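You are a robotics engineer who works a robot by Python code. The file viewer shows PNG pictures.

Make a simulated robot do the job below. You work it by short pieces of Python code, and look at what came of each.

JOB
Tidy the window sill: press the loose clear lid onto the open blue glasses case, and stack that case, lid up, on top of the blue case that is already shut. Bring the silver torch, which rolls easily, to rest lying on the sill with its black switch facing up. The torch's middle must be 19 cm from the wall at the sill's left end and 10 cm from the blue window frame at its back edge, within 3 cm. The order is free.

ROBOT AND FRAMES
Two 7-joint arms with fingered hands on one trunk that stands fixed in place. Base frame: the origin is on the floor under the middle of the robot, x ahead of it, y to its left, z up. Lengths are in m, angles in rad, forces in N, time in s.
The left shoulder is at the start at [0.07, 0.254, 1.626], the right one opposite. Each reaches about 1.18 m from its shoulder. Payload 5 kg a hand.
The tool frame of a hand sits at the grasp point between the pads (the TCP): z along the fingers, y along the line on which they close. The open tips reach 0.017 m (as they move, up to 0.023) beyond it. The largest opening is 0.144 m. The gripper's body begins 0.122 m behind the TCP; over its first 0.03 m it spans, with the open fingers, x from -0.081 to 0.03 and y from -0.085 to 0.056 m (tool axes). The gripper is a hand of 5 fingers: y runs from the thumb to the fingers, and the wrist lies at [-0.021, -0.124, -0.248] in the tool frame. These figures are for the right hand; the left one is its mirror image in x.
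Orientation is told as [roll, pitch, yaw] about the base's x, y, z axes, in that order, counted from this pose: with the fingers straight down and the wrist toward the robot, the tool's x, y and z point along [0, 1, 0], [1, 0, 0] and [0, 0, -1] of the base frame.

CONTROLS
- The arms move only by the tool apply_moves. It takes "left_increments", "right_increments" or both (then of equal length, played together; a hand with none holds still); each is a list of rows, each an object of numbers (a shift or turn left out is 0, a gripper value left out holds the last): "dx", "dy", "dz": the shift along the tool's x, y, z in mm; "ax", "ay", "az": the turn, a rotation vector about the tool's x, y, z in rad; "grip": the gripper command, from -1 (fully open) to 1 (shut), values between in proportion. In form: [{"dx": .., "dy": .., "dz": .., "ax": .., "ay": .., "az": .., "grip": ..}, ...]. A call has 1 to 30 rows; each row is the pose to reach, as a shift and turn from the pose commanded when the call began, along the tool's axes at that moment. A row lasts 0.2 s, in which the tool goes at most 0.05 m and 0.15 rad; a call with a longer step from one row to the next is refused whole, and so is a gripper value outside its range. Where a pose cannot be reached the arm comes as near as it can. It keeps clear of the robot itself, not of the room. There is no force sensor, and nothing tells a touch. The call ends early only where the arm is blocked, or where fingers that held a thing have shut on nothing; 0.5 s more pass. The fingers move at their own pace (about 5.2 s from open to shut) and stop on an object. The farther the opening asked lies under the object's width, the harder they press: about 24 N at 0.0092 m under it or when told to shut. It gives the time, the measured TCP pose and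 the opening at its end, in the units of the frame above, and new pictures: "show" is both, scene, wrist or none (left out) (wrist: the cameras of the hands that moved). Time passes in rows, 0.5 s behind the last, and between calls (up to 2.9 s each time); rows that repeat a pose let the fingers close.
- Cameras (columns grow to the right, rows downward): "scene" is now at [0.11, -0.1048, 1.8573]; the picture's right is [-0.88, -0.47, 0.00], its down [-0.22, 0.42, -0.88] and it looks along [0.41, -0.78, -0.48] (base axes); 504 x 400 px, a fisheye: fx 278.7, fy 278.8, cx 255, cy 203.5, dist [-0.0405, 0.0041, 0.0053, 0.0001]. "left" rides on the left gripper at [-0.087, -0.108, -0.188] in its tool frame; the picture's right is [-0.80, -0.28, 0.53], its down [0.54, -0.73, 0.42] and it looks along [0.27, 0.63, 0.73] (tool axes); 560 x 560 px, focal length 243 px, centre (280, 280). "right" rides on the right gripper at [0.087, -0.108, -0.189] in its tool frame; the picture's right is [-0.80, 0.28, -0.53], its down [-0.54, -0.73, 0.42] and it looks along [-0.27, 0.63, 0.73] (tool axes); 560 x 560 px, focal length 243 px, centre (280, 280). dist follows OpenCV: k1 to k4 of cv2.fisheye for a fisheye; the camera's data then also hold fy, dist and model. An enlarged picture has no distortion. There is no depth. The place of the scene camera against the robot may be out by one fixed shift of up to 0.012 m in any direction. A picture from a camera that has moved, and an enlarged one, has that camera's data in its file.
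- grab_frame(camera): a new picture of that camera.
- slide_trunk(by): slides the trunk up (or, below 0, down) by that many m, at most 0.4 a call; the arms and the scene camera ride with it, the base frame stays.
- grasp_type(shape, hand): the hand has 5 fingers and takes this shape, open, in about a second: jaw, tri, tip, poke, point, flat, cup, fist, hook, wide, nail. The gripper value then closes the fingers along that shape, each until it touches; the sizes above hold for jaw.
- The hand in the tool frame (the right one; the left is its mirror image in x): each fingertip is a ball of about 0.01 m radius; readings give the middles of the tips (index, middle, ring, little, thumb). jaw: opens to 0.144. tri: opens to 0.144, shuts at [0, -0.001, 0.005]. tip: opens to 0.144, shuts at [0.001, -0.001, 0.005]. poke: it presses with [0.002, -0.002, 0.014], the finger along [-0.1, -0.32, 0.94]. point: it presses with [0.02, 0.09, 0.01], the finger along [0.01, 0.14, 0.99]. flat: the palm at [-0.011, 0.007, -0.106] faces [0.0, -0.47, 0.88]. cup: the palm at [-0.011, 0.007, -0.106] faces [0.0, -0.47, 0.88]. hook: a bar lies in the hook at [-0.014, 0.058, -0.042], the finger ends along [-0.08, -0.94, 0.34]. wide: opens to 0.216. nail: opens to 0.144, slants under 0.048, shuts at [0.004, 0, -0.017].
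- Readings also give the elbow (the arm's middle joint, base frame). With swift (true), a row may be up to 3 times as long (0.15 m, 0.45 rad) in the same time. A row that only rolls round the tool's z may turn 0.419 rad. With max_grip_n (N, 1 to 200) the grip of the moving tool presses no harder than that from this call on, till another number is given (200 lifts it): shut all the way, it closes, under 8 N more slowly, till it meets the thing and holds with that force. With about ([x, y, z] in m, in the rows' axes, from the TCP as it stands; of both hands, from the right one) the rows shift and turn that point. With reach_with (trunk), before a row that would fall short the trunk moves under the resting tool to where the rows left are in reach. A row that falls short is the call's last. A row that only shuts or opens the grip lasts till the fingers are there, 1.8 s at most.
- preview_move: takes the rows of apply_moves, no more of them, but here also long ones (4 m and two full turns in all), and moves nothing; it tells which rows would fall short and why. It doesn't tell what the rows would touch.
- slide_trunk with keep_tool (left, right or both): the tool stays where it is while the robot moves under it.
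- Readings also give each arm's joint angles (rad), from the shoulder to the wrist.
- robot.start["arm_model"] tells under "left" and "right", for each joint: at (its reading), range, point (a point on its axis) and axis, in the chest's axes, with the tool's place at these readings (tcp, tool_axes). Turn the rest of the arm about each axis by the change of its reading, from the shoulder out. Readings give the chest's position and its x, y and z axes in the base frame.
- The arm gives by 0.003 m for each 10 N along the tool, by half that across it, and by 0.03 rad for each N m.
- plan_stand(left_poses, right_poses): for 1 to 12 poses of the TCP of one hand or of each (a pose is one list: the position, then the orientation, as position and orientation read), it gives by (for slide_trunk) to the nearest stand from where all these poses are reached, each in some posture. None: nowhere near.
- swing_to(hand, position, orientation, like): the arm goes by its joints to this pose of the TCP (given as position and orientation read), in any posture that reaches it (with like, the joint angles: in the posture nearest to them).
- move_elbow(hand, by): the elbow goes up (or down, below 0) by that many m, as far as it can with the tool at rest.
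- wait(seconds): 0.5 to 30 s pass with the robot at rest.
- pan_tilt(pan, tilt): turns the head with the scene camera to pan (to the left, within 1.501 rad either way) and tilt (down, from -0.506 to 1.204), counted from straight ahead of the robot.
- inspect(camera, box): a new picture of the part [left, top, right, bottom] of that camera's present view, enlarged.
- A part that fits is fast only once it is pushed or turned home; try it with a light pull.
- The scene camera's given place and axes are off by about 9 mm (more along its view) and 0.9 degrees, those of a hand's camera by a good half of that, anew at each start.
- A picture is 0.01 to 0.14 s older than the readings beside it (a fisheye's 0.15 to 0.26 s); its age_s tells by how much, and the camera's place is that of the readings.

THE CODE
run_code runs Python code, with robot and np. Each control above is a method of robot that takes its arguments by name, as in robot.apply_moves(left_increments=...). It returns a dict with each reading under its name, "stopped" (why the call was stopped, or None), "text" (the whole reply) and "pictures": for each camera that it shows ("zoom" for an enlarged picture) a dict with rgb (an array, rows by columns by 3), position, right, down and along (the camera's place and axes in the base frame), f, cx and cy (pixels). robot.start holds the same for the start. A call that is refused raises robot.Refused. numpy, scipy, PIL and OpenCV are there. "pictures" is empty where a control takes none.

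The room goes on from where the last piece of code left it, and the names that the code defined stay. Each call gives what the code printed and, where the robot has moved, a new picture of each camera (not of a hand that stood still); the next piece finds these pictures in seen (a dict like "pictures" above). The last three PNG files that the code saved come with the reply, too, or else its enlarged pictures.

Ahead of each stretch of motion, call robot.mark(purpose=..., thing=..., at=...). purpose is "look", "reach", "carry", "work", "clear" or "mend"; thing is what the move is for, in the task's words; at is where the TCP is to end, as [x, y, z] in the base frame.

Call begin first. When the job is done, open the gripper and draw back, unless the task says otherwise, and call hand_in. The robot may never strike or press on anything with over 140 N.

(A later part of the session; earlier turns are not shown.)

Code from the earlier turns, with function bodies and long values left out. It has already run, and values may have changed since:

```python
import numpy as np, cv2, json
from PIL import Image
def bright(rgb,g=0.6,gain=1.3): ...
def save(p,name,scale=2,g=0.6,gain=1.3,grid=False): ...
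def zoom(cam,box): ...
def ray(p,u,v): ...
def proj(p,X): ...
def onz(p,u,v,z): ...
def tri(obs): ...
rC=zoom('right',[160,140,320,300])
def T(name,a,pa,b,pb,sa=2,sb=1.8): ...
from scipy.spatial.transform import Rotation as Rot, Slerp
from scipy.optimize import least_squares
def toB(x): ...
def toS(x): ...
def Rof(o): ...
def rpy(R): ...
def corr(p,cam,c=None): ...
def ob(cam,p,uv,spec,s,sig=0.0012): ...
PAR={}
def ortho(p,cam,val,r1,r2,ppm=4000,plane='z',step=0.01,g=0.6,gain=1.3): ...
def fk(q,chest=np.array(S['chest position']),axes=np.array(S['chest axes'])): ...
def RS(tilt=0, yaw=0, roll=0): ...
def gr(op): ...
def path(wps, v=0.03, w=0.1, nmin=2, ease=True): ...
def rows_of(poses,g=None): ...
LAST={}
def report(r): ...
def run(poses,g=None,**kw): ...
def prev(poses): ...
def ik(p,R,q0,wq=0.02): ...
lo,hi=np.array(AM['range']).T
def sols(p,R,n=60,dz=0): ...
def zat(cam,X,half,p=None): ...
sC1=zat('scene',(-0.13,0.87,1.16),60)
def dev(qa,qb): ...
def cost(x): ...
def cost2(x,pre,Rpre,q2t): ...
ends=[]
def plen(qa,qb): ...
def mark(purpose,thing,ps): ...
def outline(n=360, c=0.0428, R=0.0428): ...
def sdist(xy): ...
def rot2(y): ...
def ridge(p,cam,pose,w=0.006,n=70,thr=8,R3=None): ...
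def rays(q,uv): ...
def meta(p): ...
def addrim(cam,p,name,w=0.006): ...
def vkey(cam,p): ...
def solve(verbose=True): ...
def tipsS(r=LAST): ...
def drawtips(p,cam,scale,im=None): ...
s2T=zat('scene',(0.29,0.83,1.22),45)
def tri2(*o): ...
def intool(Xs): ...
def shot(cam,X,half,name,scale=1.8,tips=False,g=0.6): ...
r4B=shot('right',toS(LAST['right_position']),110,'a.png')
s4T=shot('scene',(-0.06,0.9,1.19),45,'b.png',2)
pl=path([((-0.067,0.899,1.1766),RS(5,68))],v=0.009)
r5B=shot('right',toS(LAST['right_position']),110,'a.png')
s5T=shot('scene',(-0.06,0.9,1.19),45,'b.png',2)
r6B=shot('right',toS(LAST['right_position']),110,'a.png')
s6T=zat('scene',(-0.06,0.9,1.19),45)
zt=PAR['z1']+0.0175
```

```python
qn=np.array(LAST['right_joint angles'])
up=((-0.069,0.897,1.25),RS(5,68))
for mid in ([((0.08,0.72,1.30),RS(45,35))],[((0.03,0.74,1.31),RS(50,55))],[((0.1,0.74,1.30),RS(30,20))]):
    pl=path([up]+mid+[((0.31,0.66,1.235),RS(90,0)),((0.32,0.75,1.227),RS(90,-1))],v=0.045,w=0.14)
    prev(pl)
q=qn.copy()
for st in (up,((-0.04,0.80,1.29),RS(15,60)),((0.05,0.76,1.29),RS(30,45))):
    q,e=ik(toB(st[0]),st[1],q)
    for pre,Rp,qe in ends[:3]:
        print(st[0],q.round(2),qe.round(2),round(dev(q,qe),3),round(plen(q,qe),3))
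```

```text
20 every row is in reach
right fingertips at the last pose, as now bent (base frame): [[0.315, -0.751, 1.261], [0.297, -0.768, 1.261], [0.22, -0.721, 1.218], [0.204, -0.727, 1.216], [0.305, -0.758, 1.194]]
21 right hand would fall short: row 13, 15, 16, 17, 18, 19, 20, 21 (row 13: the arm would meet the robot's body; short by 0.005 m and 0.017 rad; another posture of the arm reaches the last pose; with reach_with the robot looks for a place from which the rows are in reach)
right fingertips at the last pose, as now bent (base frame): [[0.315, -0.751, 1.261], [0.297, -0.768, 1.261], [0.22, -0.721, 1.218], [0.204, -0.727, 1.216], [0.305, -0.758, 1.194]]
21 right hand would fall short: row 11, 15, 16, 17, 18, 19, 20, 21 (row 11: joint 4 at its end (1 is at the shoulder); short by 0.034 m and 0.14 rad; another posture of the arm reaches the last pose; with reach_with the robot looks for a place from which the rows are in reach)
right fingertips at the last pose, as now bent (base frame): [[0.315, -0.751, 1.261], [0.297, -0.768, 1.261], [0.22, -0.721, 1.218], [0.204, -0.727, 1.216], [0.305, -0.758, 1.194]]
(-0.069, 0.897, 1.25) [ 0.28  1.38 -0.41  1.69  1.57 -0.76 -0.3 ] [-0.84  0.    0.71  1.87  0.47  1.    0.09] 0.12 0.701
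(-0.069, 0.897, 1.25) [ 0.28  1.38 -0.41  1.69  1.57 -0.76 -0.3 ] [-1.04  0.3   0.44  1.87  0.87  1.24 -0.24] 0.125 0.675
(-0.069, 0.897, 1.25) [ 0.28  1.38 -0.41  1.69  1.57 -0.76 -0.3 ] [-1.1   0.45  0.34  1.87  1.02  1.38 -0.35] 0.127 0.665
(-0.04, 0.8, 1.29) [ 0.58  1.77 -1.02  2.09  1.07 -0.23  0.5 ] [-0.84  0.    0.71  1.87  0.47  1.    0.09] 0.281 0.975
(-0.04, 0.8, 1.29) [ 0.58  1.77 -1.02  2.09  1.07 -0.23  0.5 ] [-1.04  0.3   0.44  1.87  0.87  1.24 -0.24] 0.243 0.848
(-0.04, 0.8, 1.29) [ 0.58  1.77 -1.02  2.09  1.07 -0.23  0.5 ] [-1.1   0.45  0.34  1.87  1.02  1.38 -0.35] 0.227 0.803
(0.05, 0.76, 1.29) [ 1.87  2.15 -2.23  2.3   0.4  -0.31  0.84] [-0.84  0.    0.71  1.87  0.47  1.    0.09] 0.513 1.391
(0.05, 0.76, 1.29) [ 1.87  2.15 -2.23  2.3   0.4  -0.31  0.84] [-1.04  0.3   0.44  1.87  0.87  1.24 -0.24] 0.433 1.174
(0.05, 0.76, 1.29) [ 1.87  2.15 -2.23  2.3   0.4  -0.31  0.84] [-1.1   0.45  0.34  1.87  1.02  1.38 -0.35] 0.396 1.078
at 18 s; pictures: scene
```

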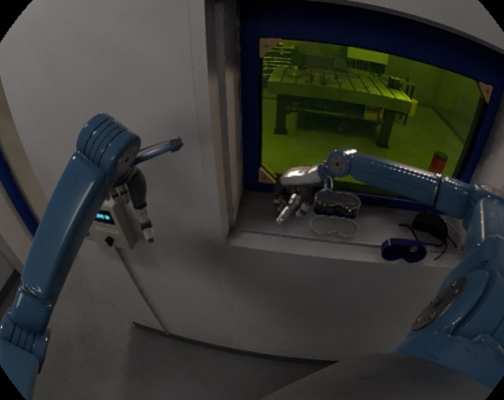

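```python
def ikq2(pre,Rp,q2t,qi):
    def f(q):
        pp,RR,_=fk(q);return np.r_[(pp-toB(pre))*10,Rot.from_matrix(RR@Rp.T).as_rotvec()*3,(q[1]-q2t)*0.05]
    return least_squares(f,qi,bounds=(lo+0.05,hi-0.05)).x
HP=np.array([[0.012,0.034,0.015],[-0.012,0.034,0.015],[0,-0.034,0.014],[0.03,0.06,-0.05],[-0.08,0.05,-0.07],[-0.08,-0.03,-0.14],[0.10,-0.11,-0.18],[0,-0.075,-0.07]])
def showswing(qa,qb,n=11):
    print('dev',round(dev(qa,qb),3),'len',round(plen(qa,qb),3))
    for s in np.linspace(0,1,n):
        p,R,pts=fk(qa+(qb-qa)*s);H=toS(p+HP@R.T)
        print(round(s,2),toS(p).round(3),'hand min a %.3f max b %.3f min z %.3f'%(H[:,0].min(),H[:,1].max(),H[:,2].min()),'elbow',toS(pts[3]).round(2),'wrist',toS(pts[5]).round(2),'cam',H[6].round(2))
pre=(0.318,0.67,1.235);Rp=RS(90,-1)
qe=ikq2(pre,Rp,0.15,[-0.84,0.1,0.7,1.87,0.5,1,0]);print(qe)
for up in (((-0.069,0.897,1.25),RS(5,68)),((-0.03,0.90,1.27),RS(10,60))):
    q,e=ik(toB(up[0]),up[1],qn);print(q.round(2));showswing(q,qe)
```

```text
[-0.8942  0.15    0.5231  1.8852  0.8269  1.1065 -0.3283]
[ 0.28  1.38 -0.41  1.69  1.57 -0.76 -0.3 ]
dev 0.126 len 0.682
0.0 [-0.069  0.897  1.25 ] hand min a -0.132 max b 0.988 min z 1.233 elbow [0.41 0.59 1.54] wrist [0.07 0.86 1.49] cam [0.01 0.76 1.42]
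0.1 [-0.128  0.887  1.223] hand min a -0.180 max b 0.973 min z 1.200 elbow [0.4  0.58 1.48] wrist [0.05 0.84 1.43] cam [-0.02  0.74  1.37]
0.2 [-0.167  0.877  1.205] hand min a -0.206 max b 0.958 min z 1.178 elbow [0.4  0.56 1.42] wrist [0.05 0.81 1.37] cam [-0.04  0.71  1.32]
0.3 [-0.181  0.871  1.196] hand min a -0.218 max b 0.944 min z 1.164 elbow [0.4  0.52 1.37] wrist [0.05 0.77 1.32] cam [-0.06  0.69  1.28]
0.4 [-0.168  0.867  1.191] hand min a -0.202 max b 0.929 min z 1.157 elbow [0.4  0.47 1.33] wrist [0.07 0.74 1.27] cam [-0.05  0.67  1.24]
0.5 [-0.129  0.864  1.187] hand min a -0.158 max b 0.910 min z 1.151 elbow [0.41 0.41 1.29] wrist [0.09 0.7  1.22] cam [-0.04  0.65  1.21]
0.6 [-0.064  0.856  1.184] hand min a -0.088 max b 0.888 min z 1.148 elbow [0.42 0.34 1.27] wrist [0.13 0.65 1.18] cam [-0.01  0.63  1.18]
0.7 [0.022 0.837 1.183] hand min a 0.003 max b 0.867 min z 1.138 elbow [0.43 0.27 1.26] wrist [0.17 0.6  1.15] cam [0.03 0.6  1.16]
0.8 [0.12  0.8   1.189] hand min a 0.083 max b 0.827 min z 1.133 elbow [0.43 0.2  1.27] wrist [0.22 0.55 1.13] cam [0.08 0.58 1.14]
0.9 [0.222 0.745 1.205] hand min a 0.146 max b 0.766 min z 1.127 elbow [0.43 0.12 1.28] wrist [0.28 0.49 1.11] cam [0.15 0.54 1.13]
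1.0 [0.318 0.67  1.235] hand min a 0.215 max b 0.685 min z 1.125 elbow [0.43 0.05 1.31] wrist [0.34 0.42 1.11] cam [0.21 0.49 1.12]
[ 0.19  1.63 -0.54  1.78  1.68 -0.41 -0.16]
dev 0.156 len 0.693
0.0 [-0.03  0.9   1.27] hand min a -0.089 max b 0.988 min z 1.250 elbow [0.44 0.58 1.64] wrist [0.12 0.84 1.49] cam [0.04 0.74 1.43]
0.1 [-0.1    0.883  1.245] hand min a -0.147 max b 0.967 min z 1.220 elbow [0.43 0.58 1.57] wrist [0.09 0.81 1.43] cam [0.   0.72 1.38]
0.2 [-0.149  0.867  1.232] hand min a -0.187 max b 0.946 min z 1.202 elbow [0.43 0.57 1.5 ] wrist [0.08 0.79 1.38] cam [-0.02  0.7   1.33]
0.3 [-0.172  0.855  1.228] hand min a -0.208 max b 0.928 min z 1.195 elbow [0.43 0.54 1.44] wrist [0.07 0.76 1.32] cam [-0.04  0.68  1.3 ]
0.4 [-0.166  0.849  1.227] hand min a -0.199 max b 0.912 min z 1.192 elbow [0.43 0.5  1.38] wrist [0.08 0.72 1.28] cam [-0.04  0.65  1.26]
0.5 [-0.132  0.847  1.226] hand min a -0.160 max b 0.895 min z 1.190 elbow [0.44 0.44 1.34] wrist [0.1  0.69 1.23] cam [-0.03  0.64  1.23]
0.6 [-0.071  0.843  1.223] hand min a -0.094 max b 0.874 min z 1.180 elbow [0.44 0.37 1.3 ] wrist [0.13 0.65 1.2 ] cam [-0.01  0.62  1.21]
0.7 [0.013 0.828 1.218] hand min a -0.005 max b 0.857 min z 1.165 elbow [0.44 0.29 1.28] wrist [0.17 0.6  1.16] cam [0.03 0.6  1.18]
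0.8 [0.112 0.796 1.214] hand min a 0.081 max b 0.822 min z 1.154 elbow [0.45 0.21 1.28] wrist [0.22 0.55 1.13] cam [0.08 0.57 1.16]
0.9 [0.217 0.744 1.218] hand min a 0.144 max b 0.764 min z 1.136 elbow [0.44 0.13 1.29] wrist [0.27 0.49 1.12] cam [0.14 0.54 1.14]
1.0 [0.318 0.67  1.235] hand min a 0.215 max b 0.685 min z 1.125 elbow [0.43 0.05 1.31] wrist [0.34 0.42 1.11] cam [0.21 0.49 1.12]
at 18 s; pictures: none, as the robot has not moved
```

```python
s7=zat('scene',(0.32,0.76,1.19),34)
Image.fromarray(ortho(s7,'scene',0.738,(0.20,0.44),(1.12,1.26),plane='b',g=0.5)).save('a.png')
up=((-0.069,0.898,1.25),RS(5,68))
for mid in ([((0.08,0.72,1.30),RS(45,35))],[((0.08,0.78,1.30),RS(45,35))],[((0.05,0.82,1.30),RS(45,30))],[((0.02,0.85,1.29),RS(35,40)),((0.18,0.73,1.27),RS(72,12))]):
    pl=path([up]+mid+[((0.315,0.68,1.235),RS(90,-1))],v=0.035,w=0.11)
    ex=[(toB(p),R) for p,R in [((0.318,0.75,1.227),RS(90,-1)),((0.31,0.78,1.27),RS(70)),((0.29,0.87,1.25),RS(25)),((0.285,0.885,1.18),RS(0))]]
    prev(pl+ex)
```

```text
26 every row is in reach
right fingertips at the last pose, as now bent (base frame): [[0.454, -0.841, 1.175], [0.437, -0.858, 1.175], [0.39, -0.844, 1.262], [0.378, -0.854, 1.269], [0.398, -0.802, 1.177]]
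26 every row is in reach
right fingertips at the last pose, as now bent (base frame): [[0.454, -0.841, 1.175], [0.437, -0.858, 1.175], [0.39, -0.844, 1.262], [0.378, -0.854, 1.269], [0.398, -0.802, 1.177]]
27 every row is in reach
right fingertips at the last pose, as now bent (base frame): [[0.454, -0.841, 1.175], [0.437, -0.858, 1.175], [0.39, -0.844, 1.262], [0.378, -0.854, 1.269], [0.398, -0.802, 1.177]]
27 every row is in reach
right fingertips at the last pose, as now bent (base frame): [[0.454, -0.841, 1.175], [0.437, -0.858, 1.175], [0.39, -0.844, 1.262], [0.378, -0.854, 1.269], [0.398, -0.802, 1.177]]
at 18 s; pictures: scene, a.png
```

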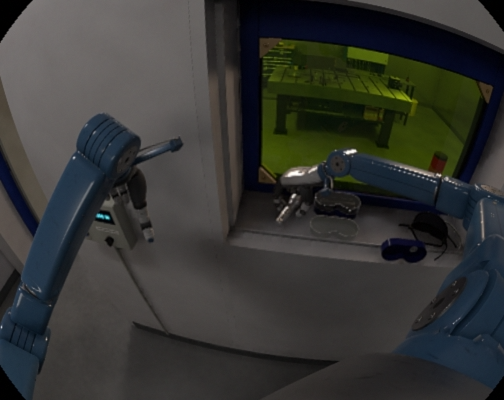

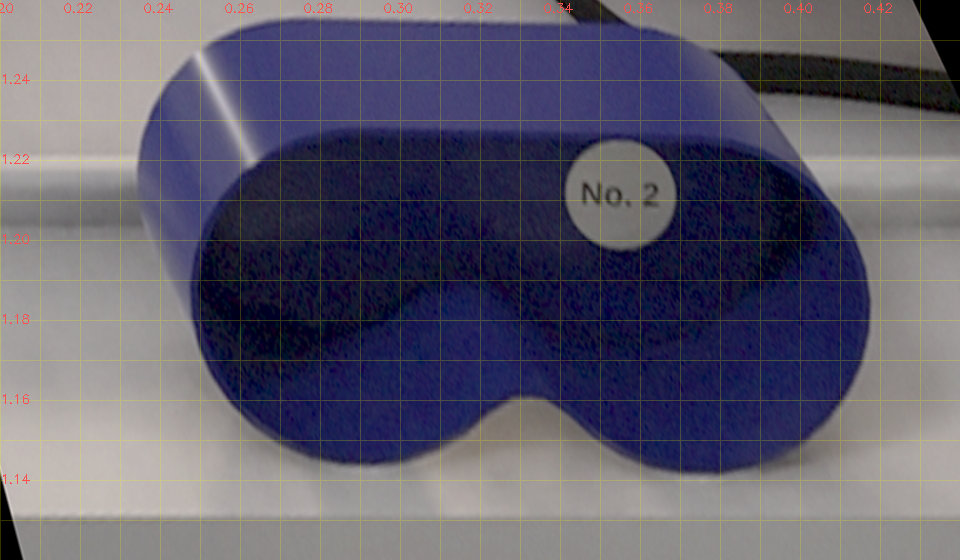

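```python
mark('clear','silver torch',(-0.069,0.898,1.24))
r=run(path([((-0.069,0.8995,1.195),RS(5,68)),((-0.069,0.898,1.24),RS(5,68))],v=0.02))
mark('reach','open blue glasses case',(0.333,0.75,1.227))
pl=path([((0.0,0.86,1.29),RS(30,45)),((0.18,0.715,1.275),RS(72,12)),((0.331,0.69,1.228),RS(90,-1.3))],v=0.035,w=0.11)
ex=[(toB(p),R) for p,R in [((0.333,0.75,1.227),RS(90,-1)),((0.32,0.78,1.27),RS(70)),((0.29,0.87,1.25),RS(25)),((0.285,0.885,1.18),RS(0))]]
t=robot.preview_move(right_increments=rows_of(pl+ex))['text'];print(t)
if 'every row' in t:
    r=run(pl,gr(0.034))
    r7=shot('right',(0.333,0.74,1.2),110,'a.png');s8=shot('scene',(0.1,0.85,1.19),90,'b.png',2)
```

```text
t 20.0 stopped None | TCP(sill) [-0.0689  0.8948  1.2408] err mm [ 0.1 -3.2  0.8] rot err deg(sill) [-0.11  0.03  0.04] open 0.0462
 q [0.241, 1.403, -0.401, 1.719, 1.574, -0.723, -0.283] elbow(sill) [0.4161 0.5904 1.5429] chest [0.0082, -0.005, 1.6252]
 tips [[0.0118, 0.0338, 0.0055], [-0.0117, 0.0334, 0.0054], [-0.0345, -0.0106, -0.0779], [-0.0514, -0.0116, -0.0881], [0.0001, -0.0337, 0.004]]
every row is in reach
right fingertips at the last pose, as now bent (base frame): [[0.454, -0.841, 1.175], [0.437, -0.858, 1.175], [0.39, -0.844, 1.259], [0.378, -0.854, 1.269], [0.398, -0.802, 1.177]]
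t 26.6 stopped None | TCP(sill) [0.3311 0.6877 1.2318] err mm [ 0.1 -2.3  3.8] rot err deg(sill) [-0.16 -0.02 -0.11] open 0.0346
 q [-0.845, 0.115, 0.593, 1.855, 0.766, 1.049, -0.257] elbow(sill) [0.4139 0.0488 1.2955] chest [0.0043, -0.0032, 1.6251]
 tips [[0.0121, 0.0274, 0.005], [-0.0123, 0.0269, 0.0046], [-0.0345, -0.0106, -0.0779], [-0.0525, -0.0113, -0.0883], [0.0004, -0.0287, 0.0043]]
at 27 s; pictures: scene, right, a.png, b.png
```

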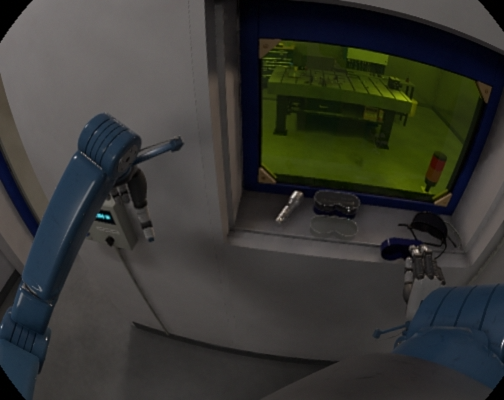

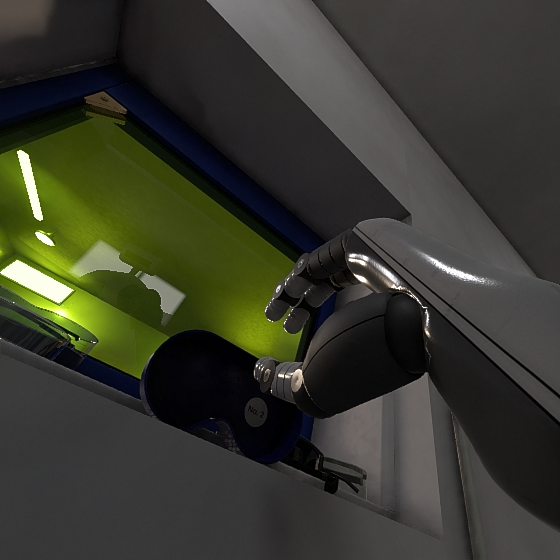

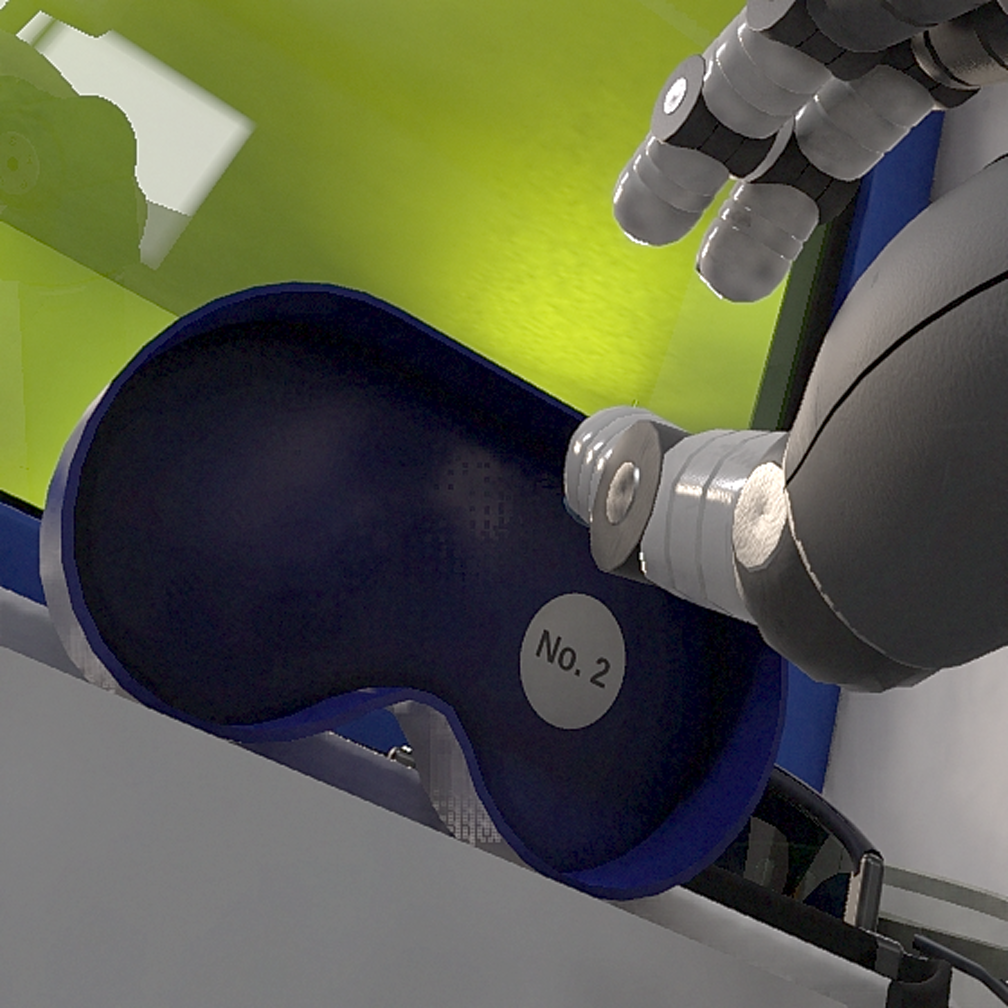

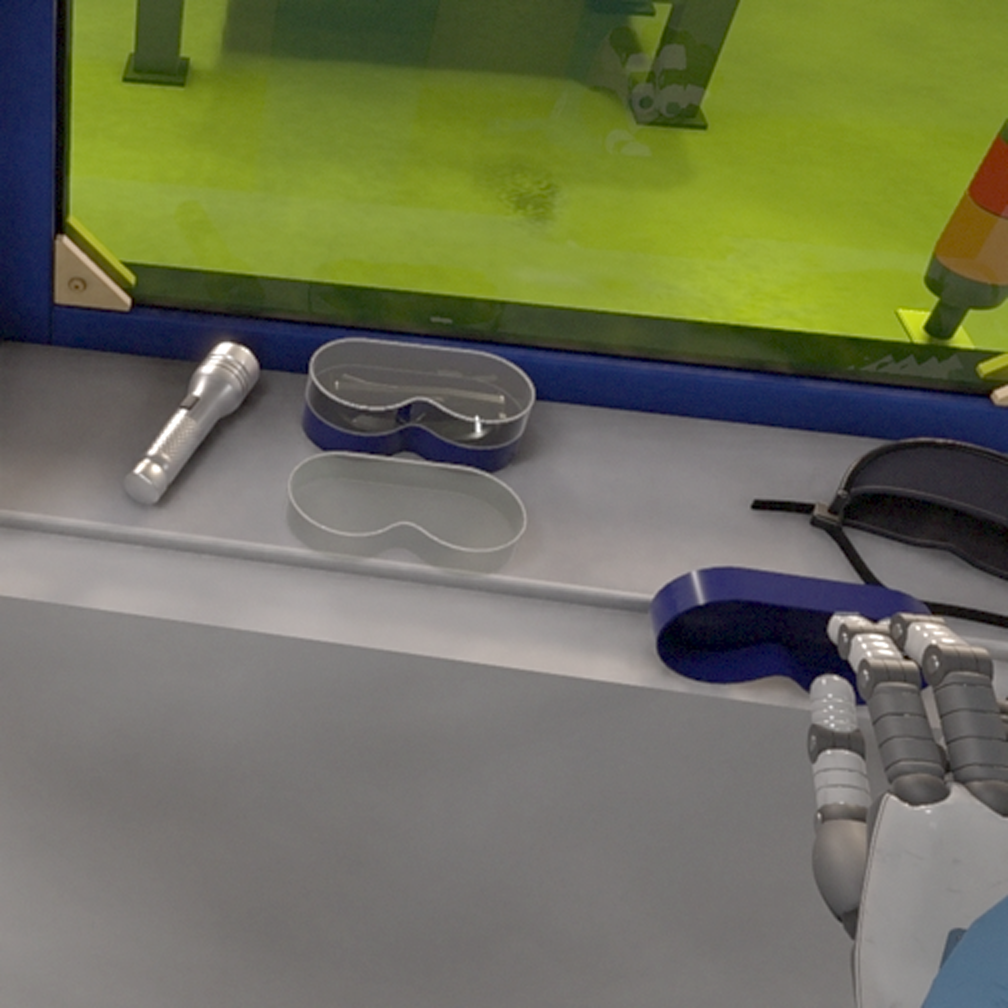

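```python
Image.fromarray(ortho(r7,'right',0.7372,(0.22,0.44),(1.12,1.26),plane='b',g=0.5,ppm=5000)).save('a.png')
print(tri2(('right',r7,(572,661),1.8),('scene',s2T,(683,709),2)))
print(tipsS())
```

```text
(array([0.3737, 0.7642, 1.1834]), [0.0001, 0.0001])
[[0.3192 0.693  1.2592]
 [0.3435 0.692  1.2587]
 [0.3637 0.6089 1.2214]
 [0.3815 0.5981 1.2208]
 [0.3309 0.6919 1.2031]]
at 27 s; pictures: a.png
```

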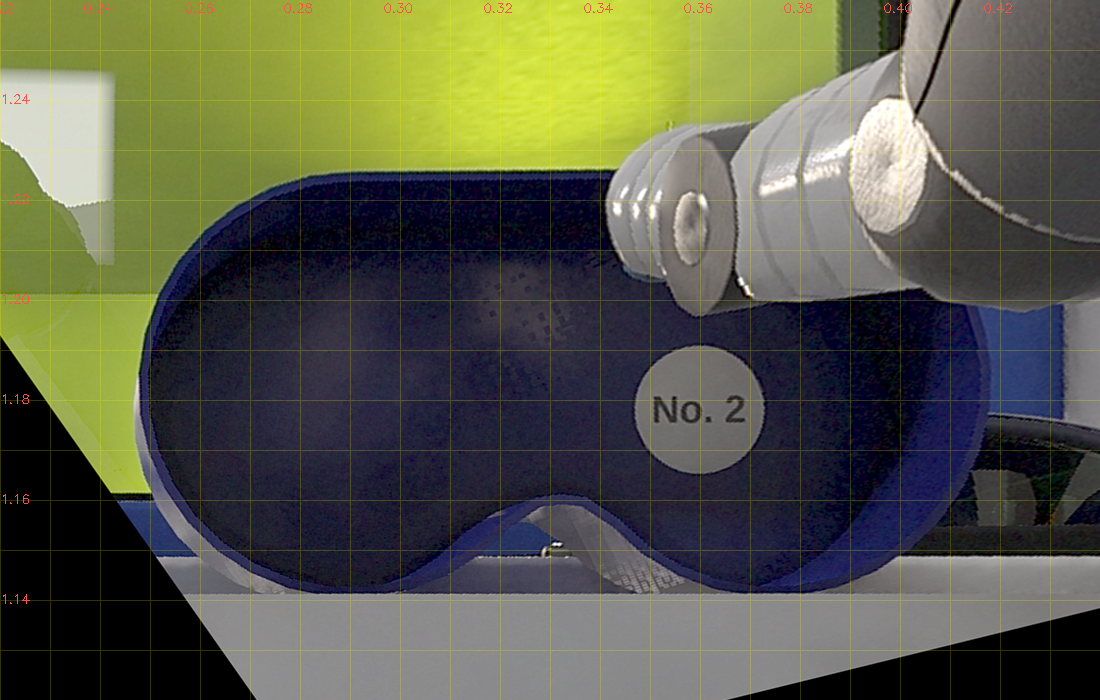

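```python
mark('reach','open blue glasses case',(0.333,0.7468,1.222))
pl=path([((0.3325,0.72,1.2225),RS(90,-1.3)),((0.333,0.7468,1.222),RS(90,-1.3))],v=0.013)
r=run(pl,gr(0.018));print(tipsS())
r8=shot('right',(0.333,0.74,1.2),110,'a.png')
```

```text
t 28.4 stopped None | TCP(sill) [0.3331 0.7452 1.2222] err mm [ 0.1 -1.6  0.2] rot err deg(sill) [-0.16  0.    0.01] open 0.0169
 q [-0.759, 0.195, 0.606, 1.768, 0.791, 1.014, -0.262] elbow(sill) [0.4135 0.1011 1.2772] chest [0.0043, -0.0042, 1.6251]
 tips [[0.0113, 0.0195, 0.0066], [-0.0125, 0.0191, 0.006], [-0.0345, -0.0106, -0.0779], [-0.0514, -0.0115, -0.0871], [0.0, -0.0203, 0.0039]]
[[0.322  0.7521 1.2417]
 [0.3458 0.751  1.2413]
 [0.3658 0.6665 1.2118]
 [0.3825 0.6569 1.2109]
 [0.3332 0.7491 1.2019]]
at 28 s; pictures: scene, right, a.png
```

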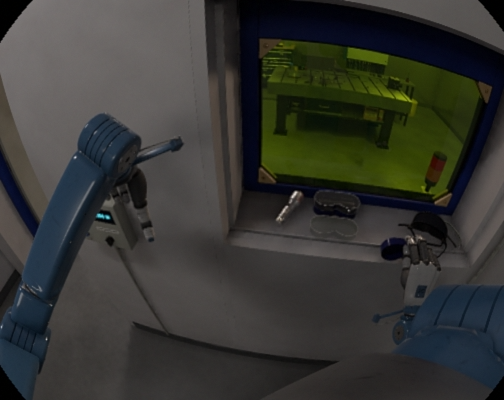

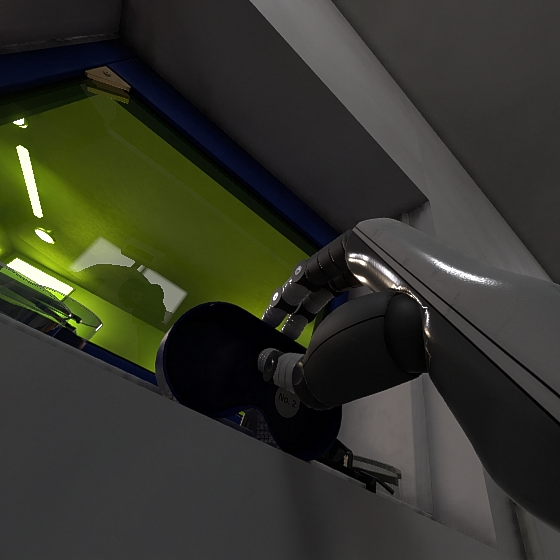

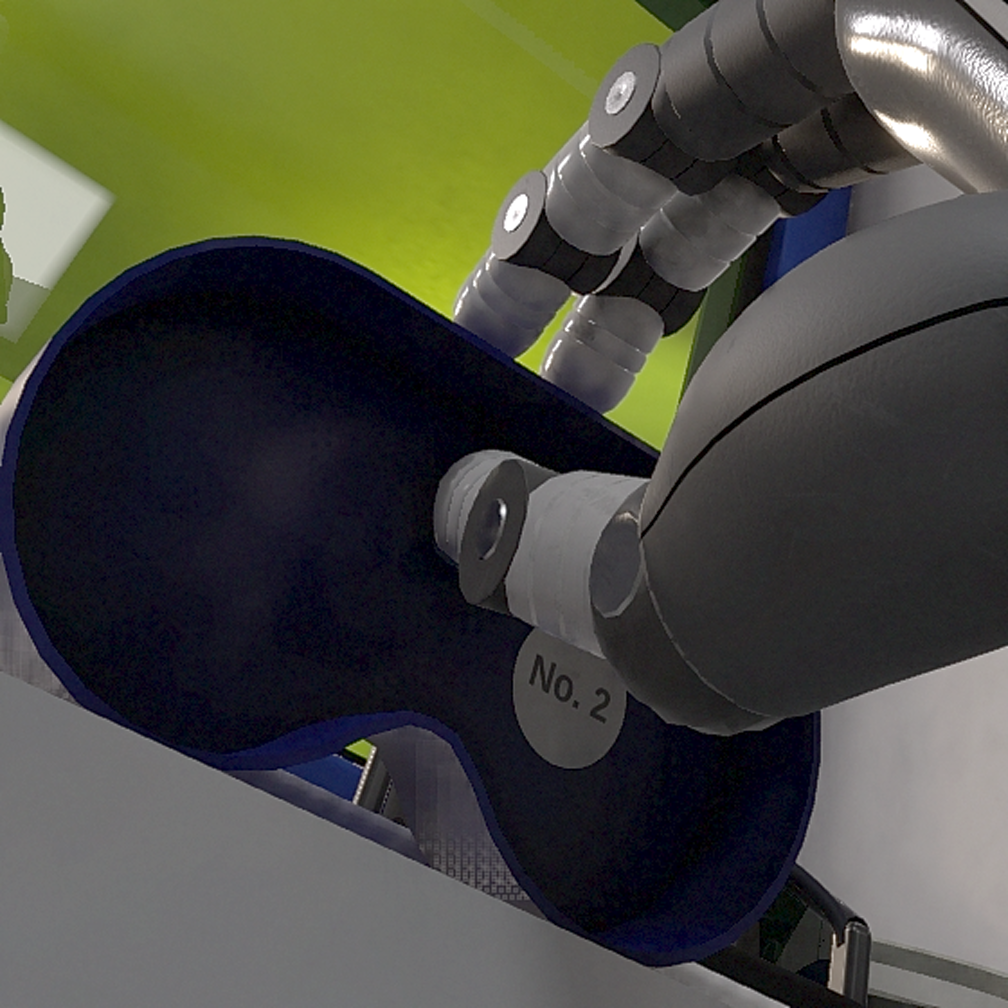

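```python
mark('reach','open blue glasses case',(0.333,0.7465,1.2265))
pl=path([((0.333,0.7465,1.2265),RS(90,-1.3))],nmin=1,ease=False)
r=run(pl+[pl[-1]],[gr(0.018),1.0],max_grip_n=24);print(tipsS())
r9=shot('right',(0.333,0.74,1.19),120,'a.png');s9=shot('scene',(0.32,0.76,1.19),34,'b.png',2)
```

```text
t 30.0 stopped None | TCP(sill) [0.3333 0.7441 1.2269] err mm [ 0.3 -2.4  0.4] rot err deg(sill) [-0.33  0.02  0.06] open 0.0011
 q [-0.763, 0.192, 0.611, 1.78, 0.794, 1.005, -0.265] elbow(sill) [0.4151 0.1022 1.2778] chest [0.0044, -0.0041, 1.6251]
 tips [[0.0107, 0.0088, 0.0061], [-0.0123, 0.0081, 0.0049], [-0.0351, -0.0093, -0.0844], [-0.0507, -0.0102, -0.0944], [-0.0001, -0.0091, 0.0029]]
[[0.3227 0.7505 1.2357]
 [0.3457 0.7488 1.235 ]
 [0.3665 0.6589 1.2181]
 [0.3819 0.6486 1.2172]
 [0.3334 0.7469 1.2178]]
at 30 s; pictures: scene, right, a.png, b.png
```

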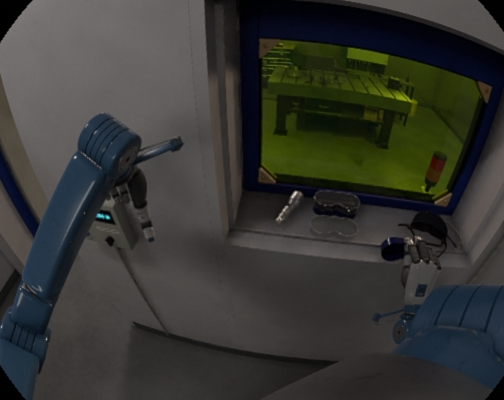

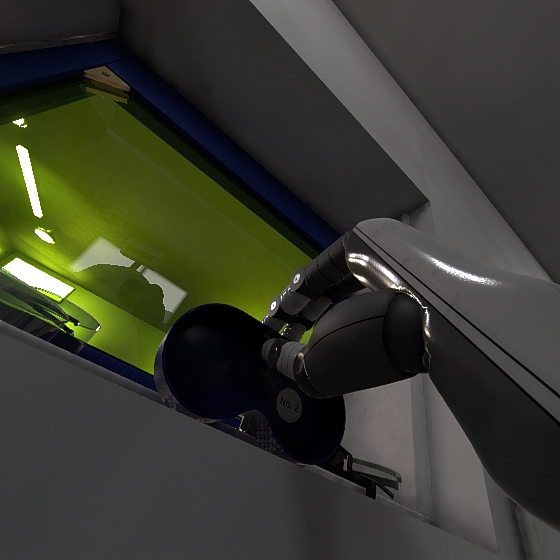

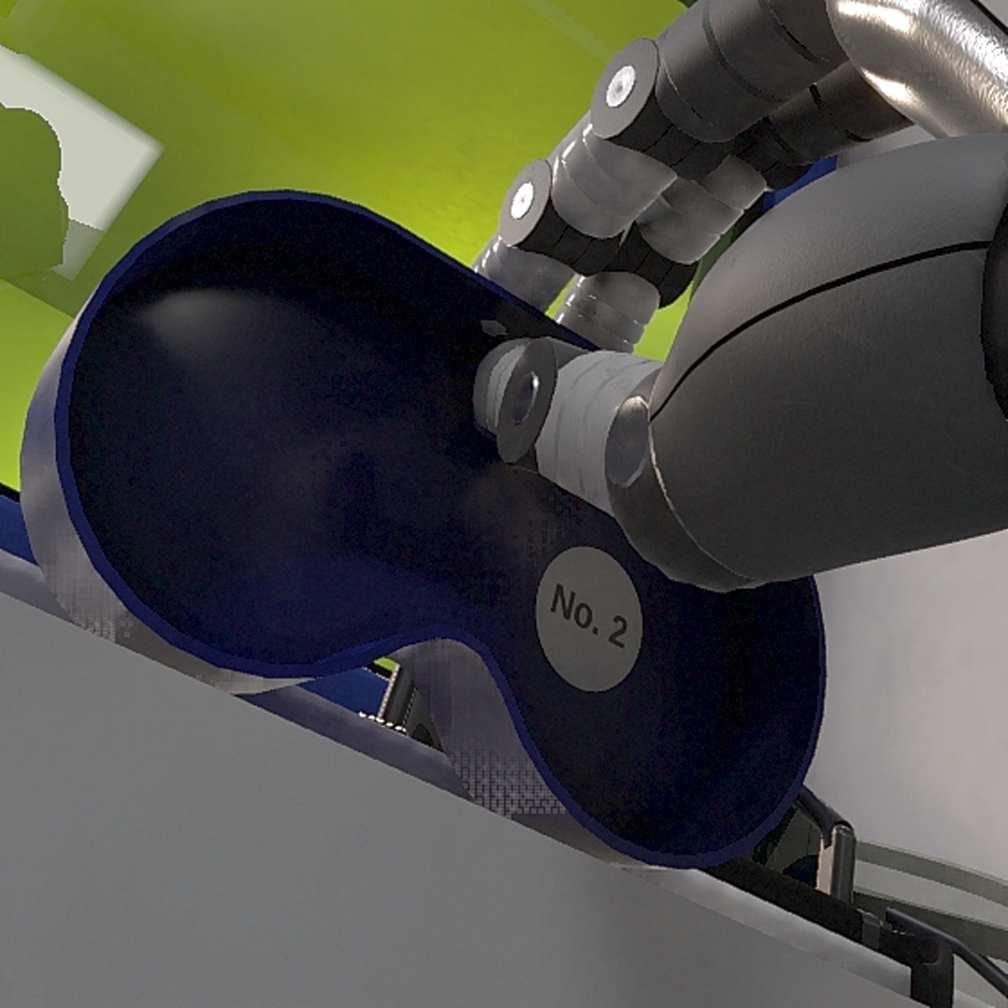

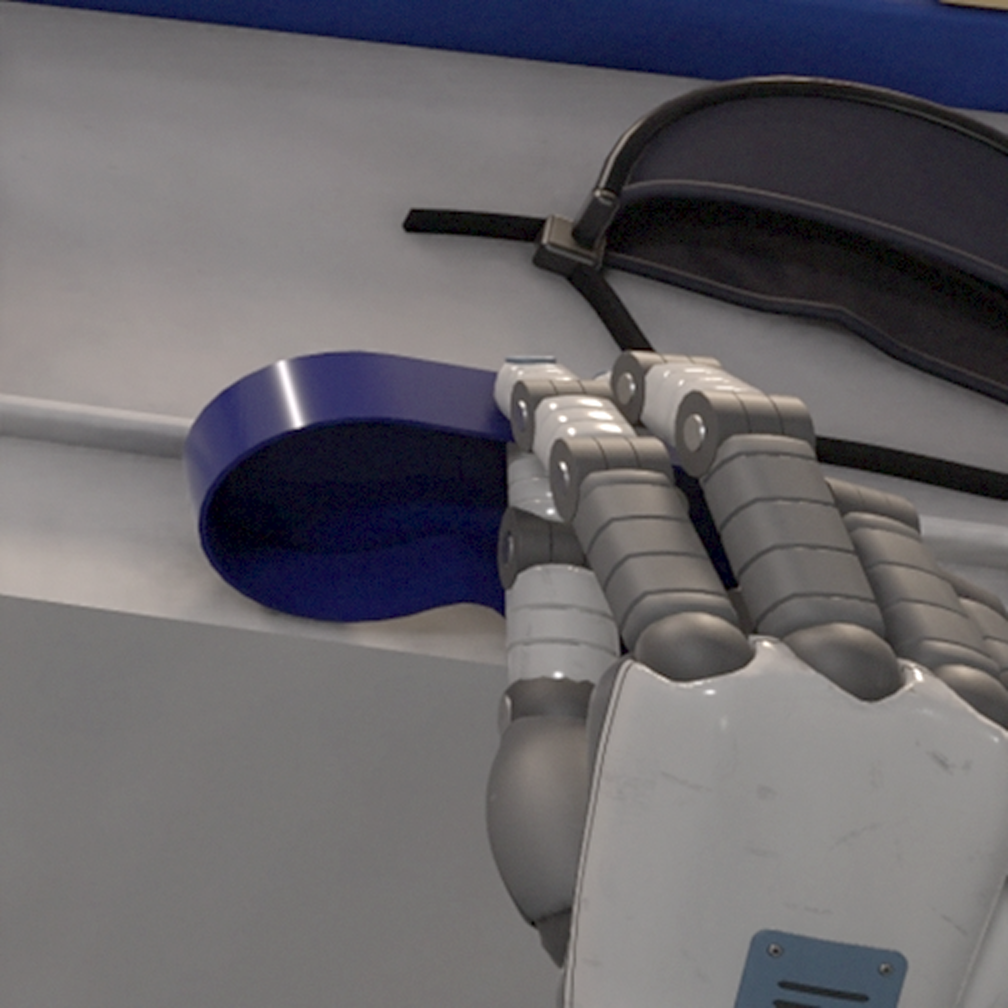

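```python
mark('carry','open blue glasses case',(0.301,0.886,1.177))
pl=path([((0.333,0.752,1.262),RS(86,-1.3)),((0.315,0.82,1.268),RS(46,0)),((0.301,0.886,1.21),RS(5,0))],v=0.022,w=0.09)
t=robot.preview_move(right_increments=rows_of(pl))['text'];print(len(pl),t)
if 'every row' in t:
    r=run(pl)
    r10=shot('right',(0.30,0.845,1.21),125,'a.png');s10=shot('scene',(0.30,0.845,1.2),38,'b.png',2)
```

```text
20 every row is in reach
right fingertips at the last pose, as now bent (base frame): [[0.426, -0.837, 1.206], [0.409, -0.854, 1.207], [0.375, -0.85, 1.295], [0.363, -0.861, 1.304], [0.405, -0.831, 1.207]]
t 34.6 stopped None | TCP(sill) [0.3015 0.8836 1.2108] err mm [ 0.5 -2.4  0.8] rot err deg(sill) [ 0.16 -0.06 -0.1 ] open 0.0015
 q [-0.065, 0.408, 1.038, 1.946, 0.379, -1.504, -0.052] elbow(sill) [0.286  0.3722 1.2098] chest [0.0057, -0.0052, 1.6258]
 tips [[0.012, 0.008, 0.0055], [-0.0123, 0.0081, 0.0049], [-0.036, -0.0065, -0.0926], [-0.0532, -0.0081, -0.1015], [-0.0001, -0.0117, 0.0031]]
at 35 s; pictures: scene, right, a.png, b.png
```

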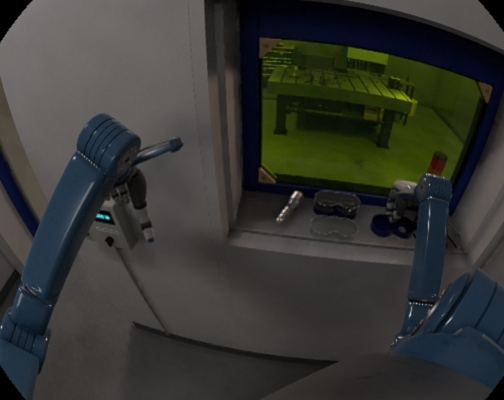

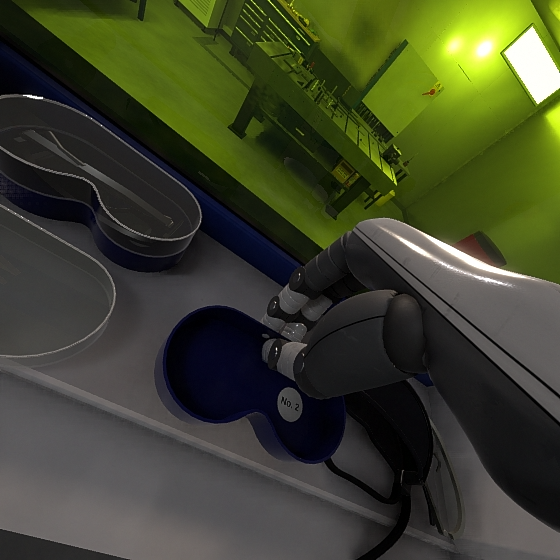

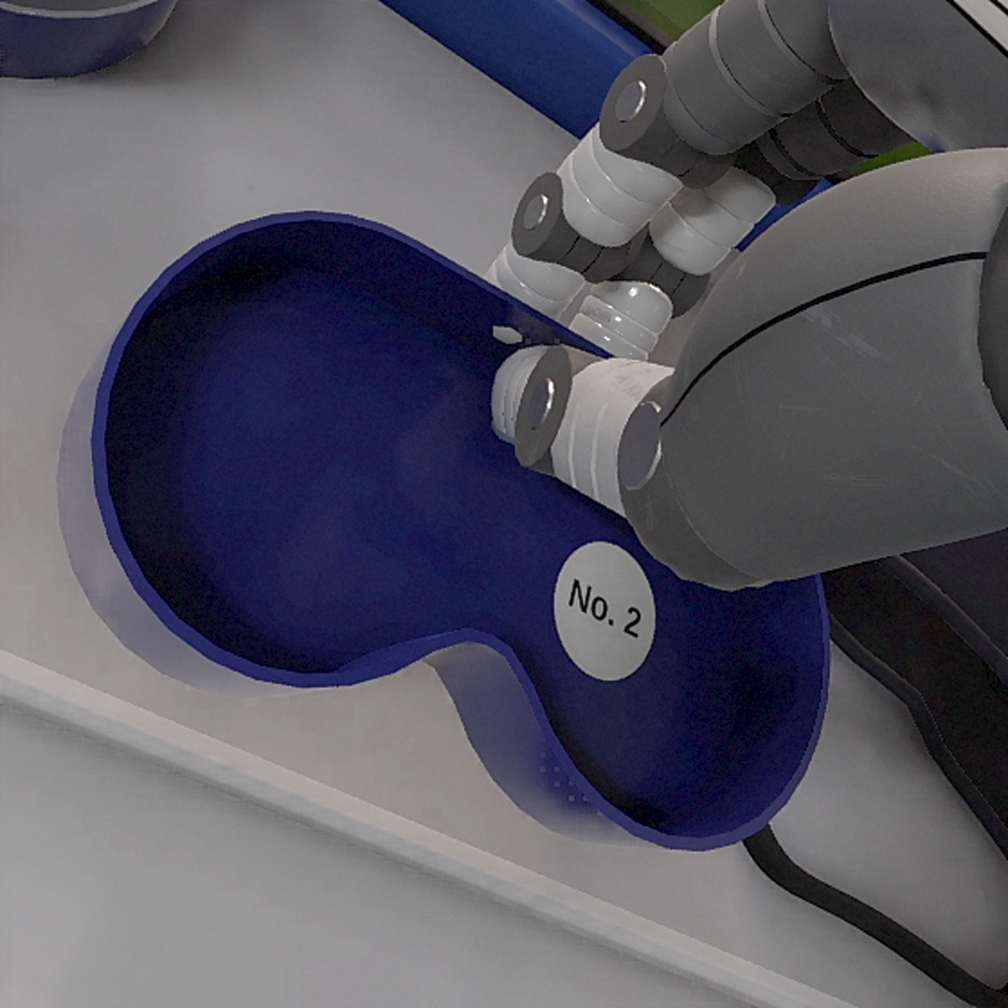

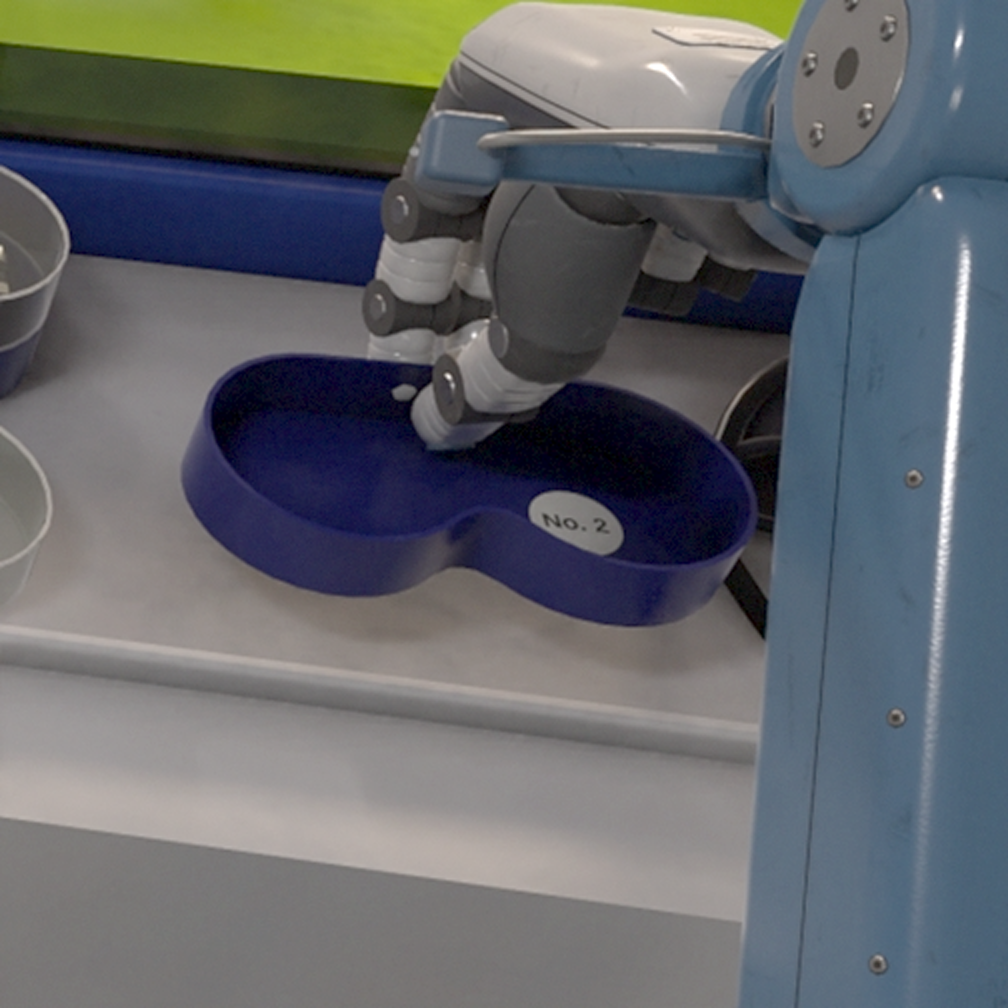

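```python
def fit6(obs,x0,off=0.0,fix=None):
    # obs: list of (cam,p,uv array in picture px); pose a,b,z,rx,ry,rz (sill frame)
    RR=[rays(corr(p,c),np.asarray(uv,float)) for c,p,uv in obs]
    def f(x):
        R=Rot.from_rotvec(x[3:]).as_matrix();r=[]
        for o,D in RR:
            o2=(o-x[:3])@R;D2=D@R;X=o2+D2*(-o2[2]/D2[:,2:])
            r.append((sdist(X[:,:2]/[PAR['sx'],PAR['sy']])-off)/0.0005)
        if fix: r.append(np.array([(x[i]-v)*1e5 for i,v in fix.items()]))
        return np.concatenate(r)
    so=least_squares(f,x0,loss='cauchy',f_scale=1.5,x_scale=0.01)
    print('pose',so.x[:3],'deg',np.degrees(so.x[3:]).round(2),'med res mm',round(float(np.median(abs(so.fun)))*.5,2),'n',len(so.fun));return so.x
u1=np.array([(310,216),(240,230),(170,277),(120,340),(99,440),(112,530),(160,608),(240,667),(320,681),(400,655),(468,635),(515,665),(550,730),(610,810),(700,843),(770,812),(815,730),(826,630),(400,238),(480,281),(580,340)])/1.8
u2=np.array([(290,356),(235,372),(207,412),(235,473),(300,518),(385,538),(445,528),(485,510),(535,527),(590,556),(660,567),(730,549),(754,505),(715,440),(630,392),(350,359)])/2
x=fit6([('right',r10,u1),('scene',s10,u2)],[0.30,0.84,1.22,0,0,0])
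x=fit6([('right',r10,u1)],[0.30,0.84,1.22,0,0,0])
```

```text
pose [0.3004 0.8417 1.2187] deg [0.39 0.54 2.34] med res mm 0.43 n 37
pose [0.3005 0.8426 1.2159] deg [ 1.27 -1.09  1.41] med res mm 0.22 n 21
at 35 s; pictures: none, as the robot has not moved
```

```python
mark('carry','open blue glasses case',(0.303,0.886,1.1765))
pl=path([((0.303,0.886,1.1765),RS(4.5,-2))],v=0.010)
r=run(pl)
mark('clear','open blue glasses case',(0.303,0.886,1.23))
r=run([pl[-1]],[gr(0.02)])
r=run(path([((0.301,0.884,1.21),RS(4.5,-2)),((0.27,0.865,1.255),RS(3,15))],v=0.025),gr(0.03))
r11=shot('right',(0.30,0.845,1.18),125,'a.png');s11=shot('scene',(0.28,0.845,1.18),42,'b.png',2)
```

```text
t 36.0 stopped None | TCP(sill) [0.3042 0.8825 1.1771] err mm [ 1.2 -3.5  0.6] rot err deg(sill) [-0.15 -0.05  0.36] open 0.0015
 q [-0.072, 0.374, 1.026, 1.911, 0.346, -1.45, -0.045] elbow(sill) [0.2817 0.3623 1.2022] chest [0.0058, -0.0052, 1.6258]
 tips [[0.012, 0.008, 0.0055], [-0.0123, 0.0081, 0.0049], [-0.036, -0.0065, -0.0926], [-0.0532, -0.0081, -0.1015], [-0.0001, -0.0117, 0.0031]]
t 37.7 stopped None | TCP(sill) [0.3042 0.8825 1.1774] err mm [ 1.2 -3.5  0.9] rot err deg(sill) [-0.15 -0.05  0.36] open 0.0219
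 q [-0.072, 0.374, 1.026, 1.911, 0.346, -1.45, -0.045] elbow(sill) [0.2817 0.3623 1.2022] chest [0.0058, -0.0051, 1.6258]
 tips [[0.0114, 0.0195, 0.0047], [-0.0138, 0.0193, 0.0056], [-0.0351, -0.009, -0.081], [-0.052, -0.0117, -0.0883], [-0.0007, -0.0222, 0.0046]]
t 39.5 stopped None | TCP(sill) [0.2713 0.8632 1.2566] err mm [ 1.3 -1.8  1.6] rot err deg(sill) [ 0.11 -0.27 -0.1 ] open 0.0311
 q [-0.073, 0.483, 1.049, 1.988, 0.588, -1.648, -0.195] elbow(sill) [0.3092 0.3927 1.2236] chest [0.0058, -0.0054, 1.6255]
 tips [[0.0119, 0.0251, 0.0049], [-0.0123, 0.0249, 0.0047], [-0.0349, -0.0101, -0.0774], [-0.0522, -0.0124, -0.0883], [0.0006, -0.0261, 0.0045]]
at 39 s; pictures: scene, right, a.png, b.png
```

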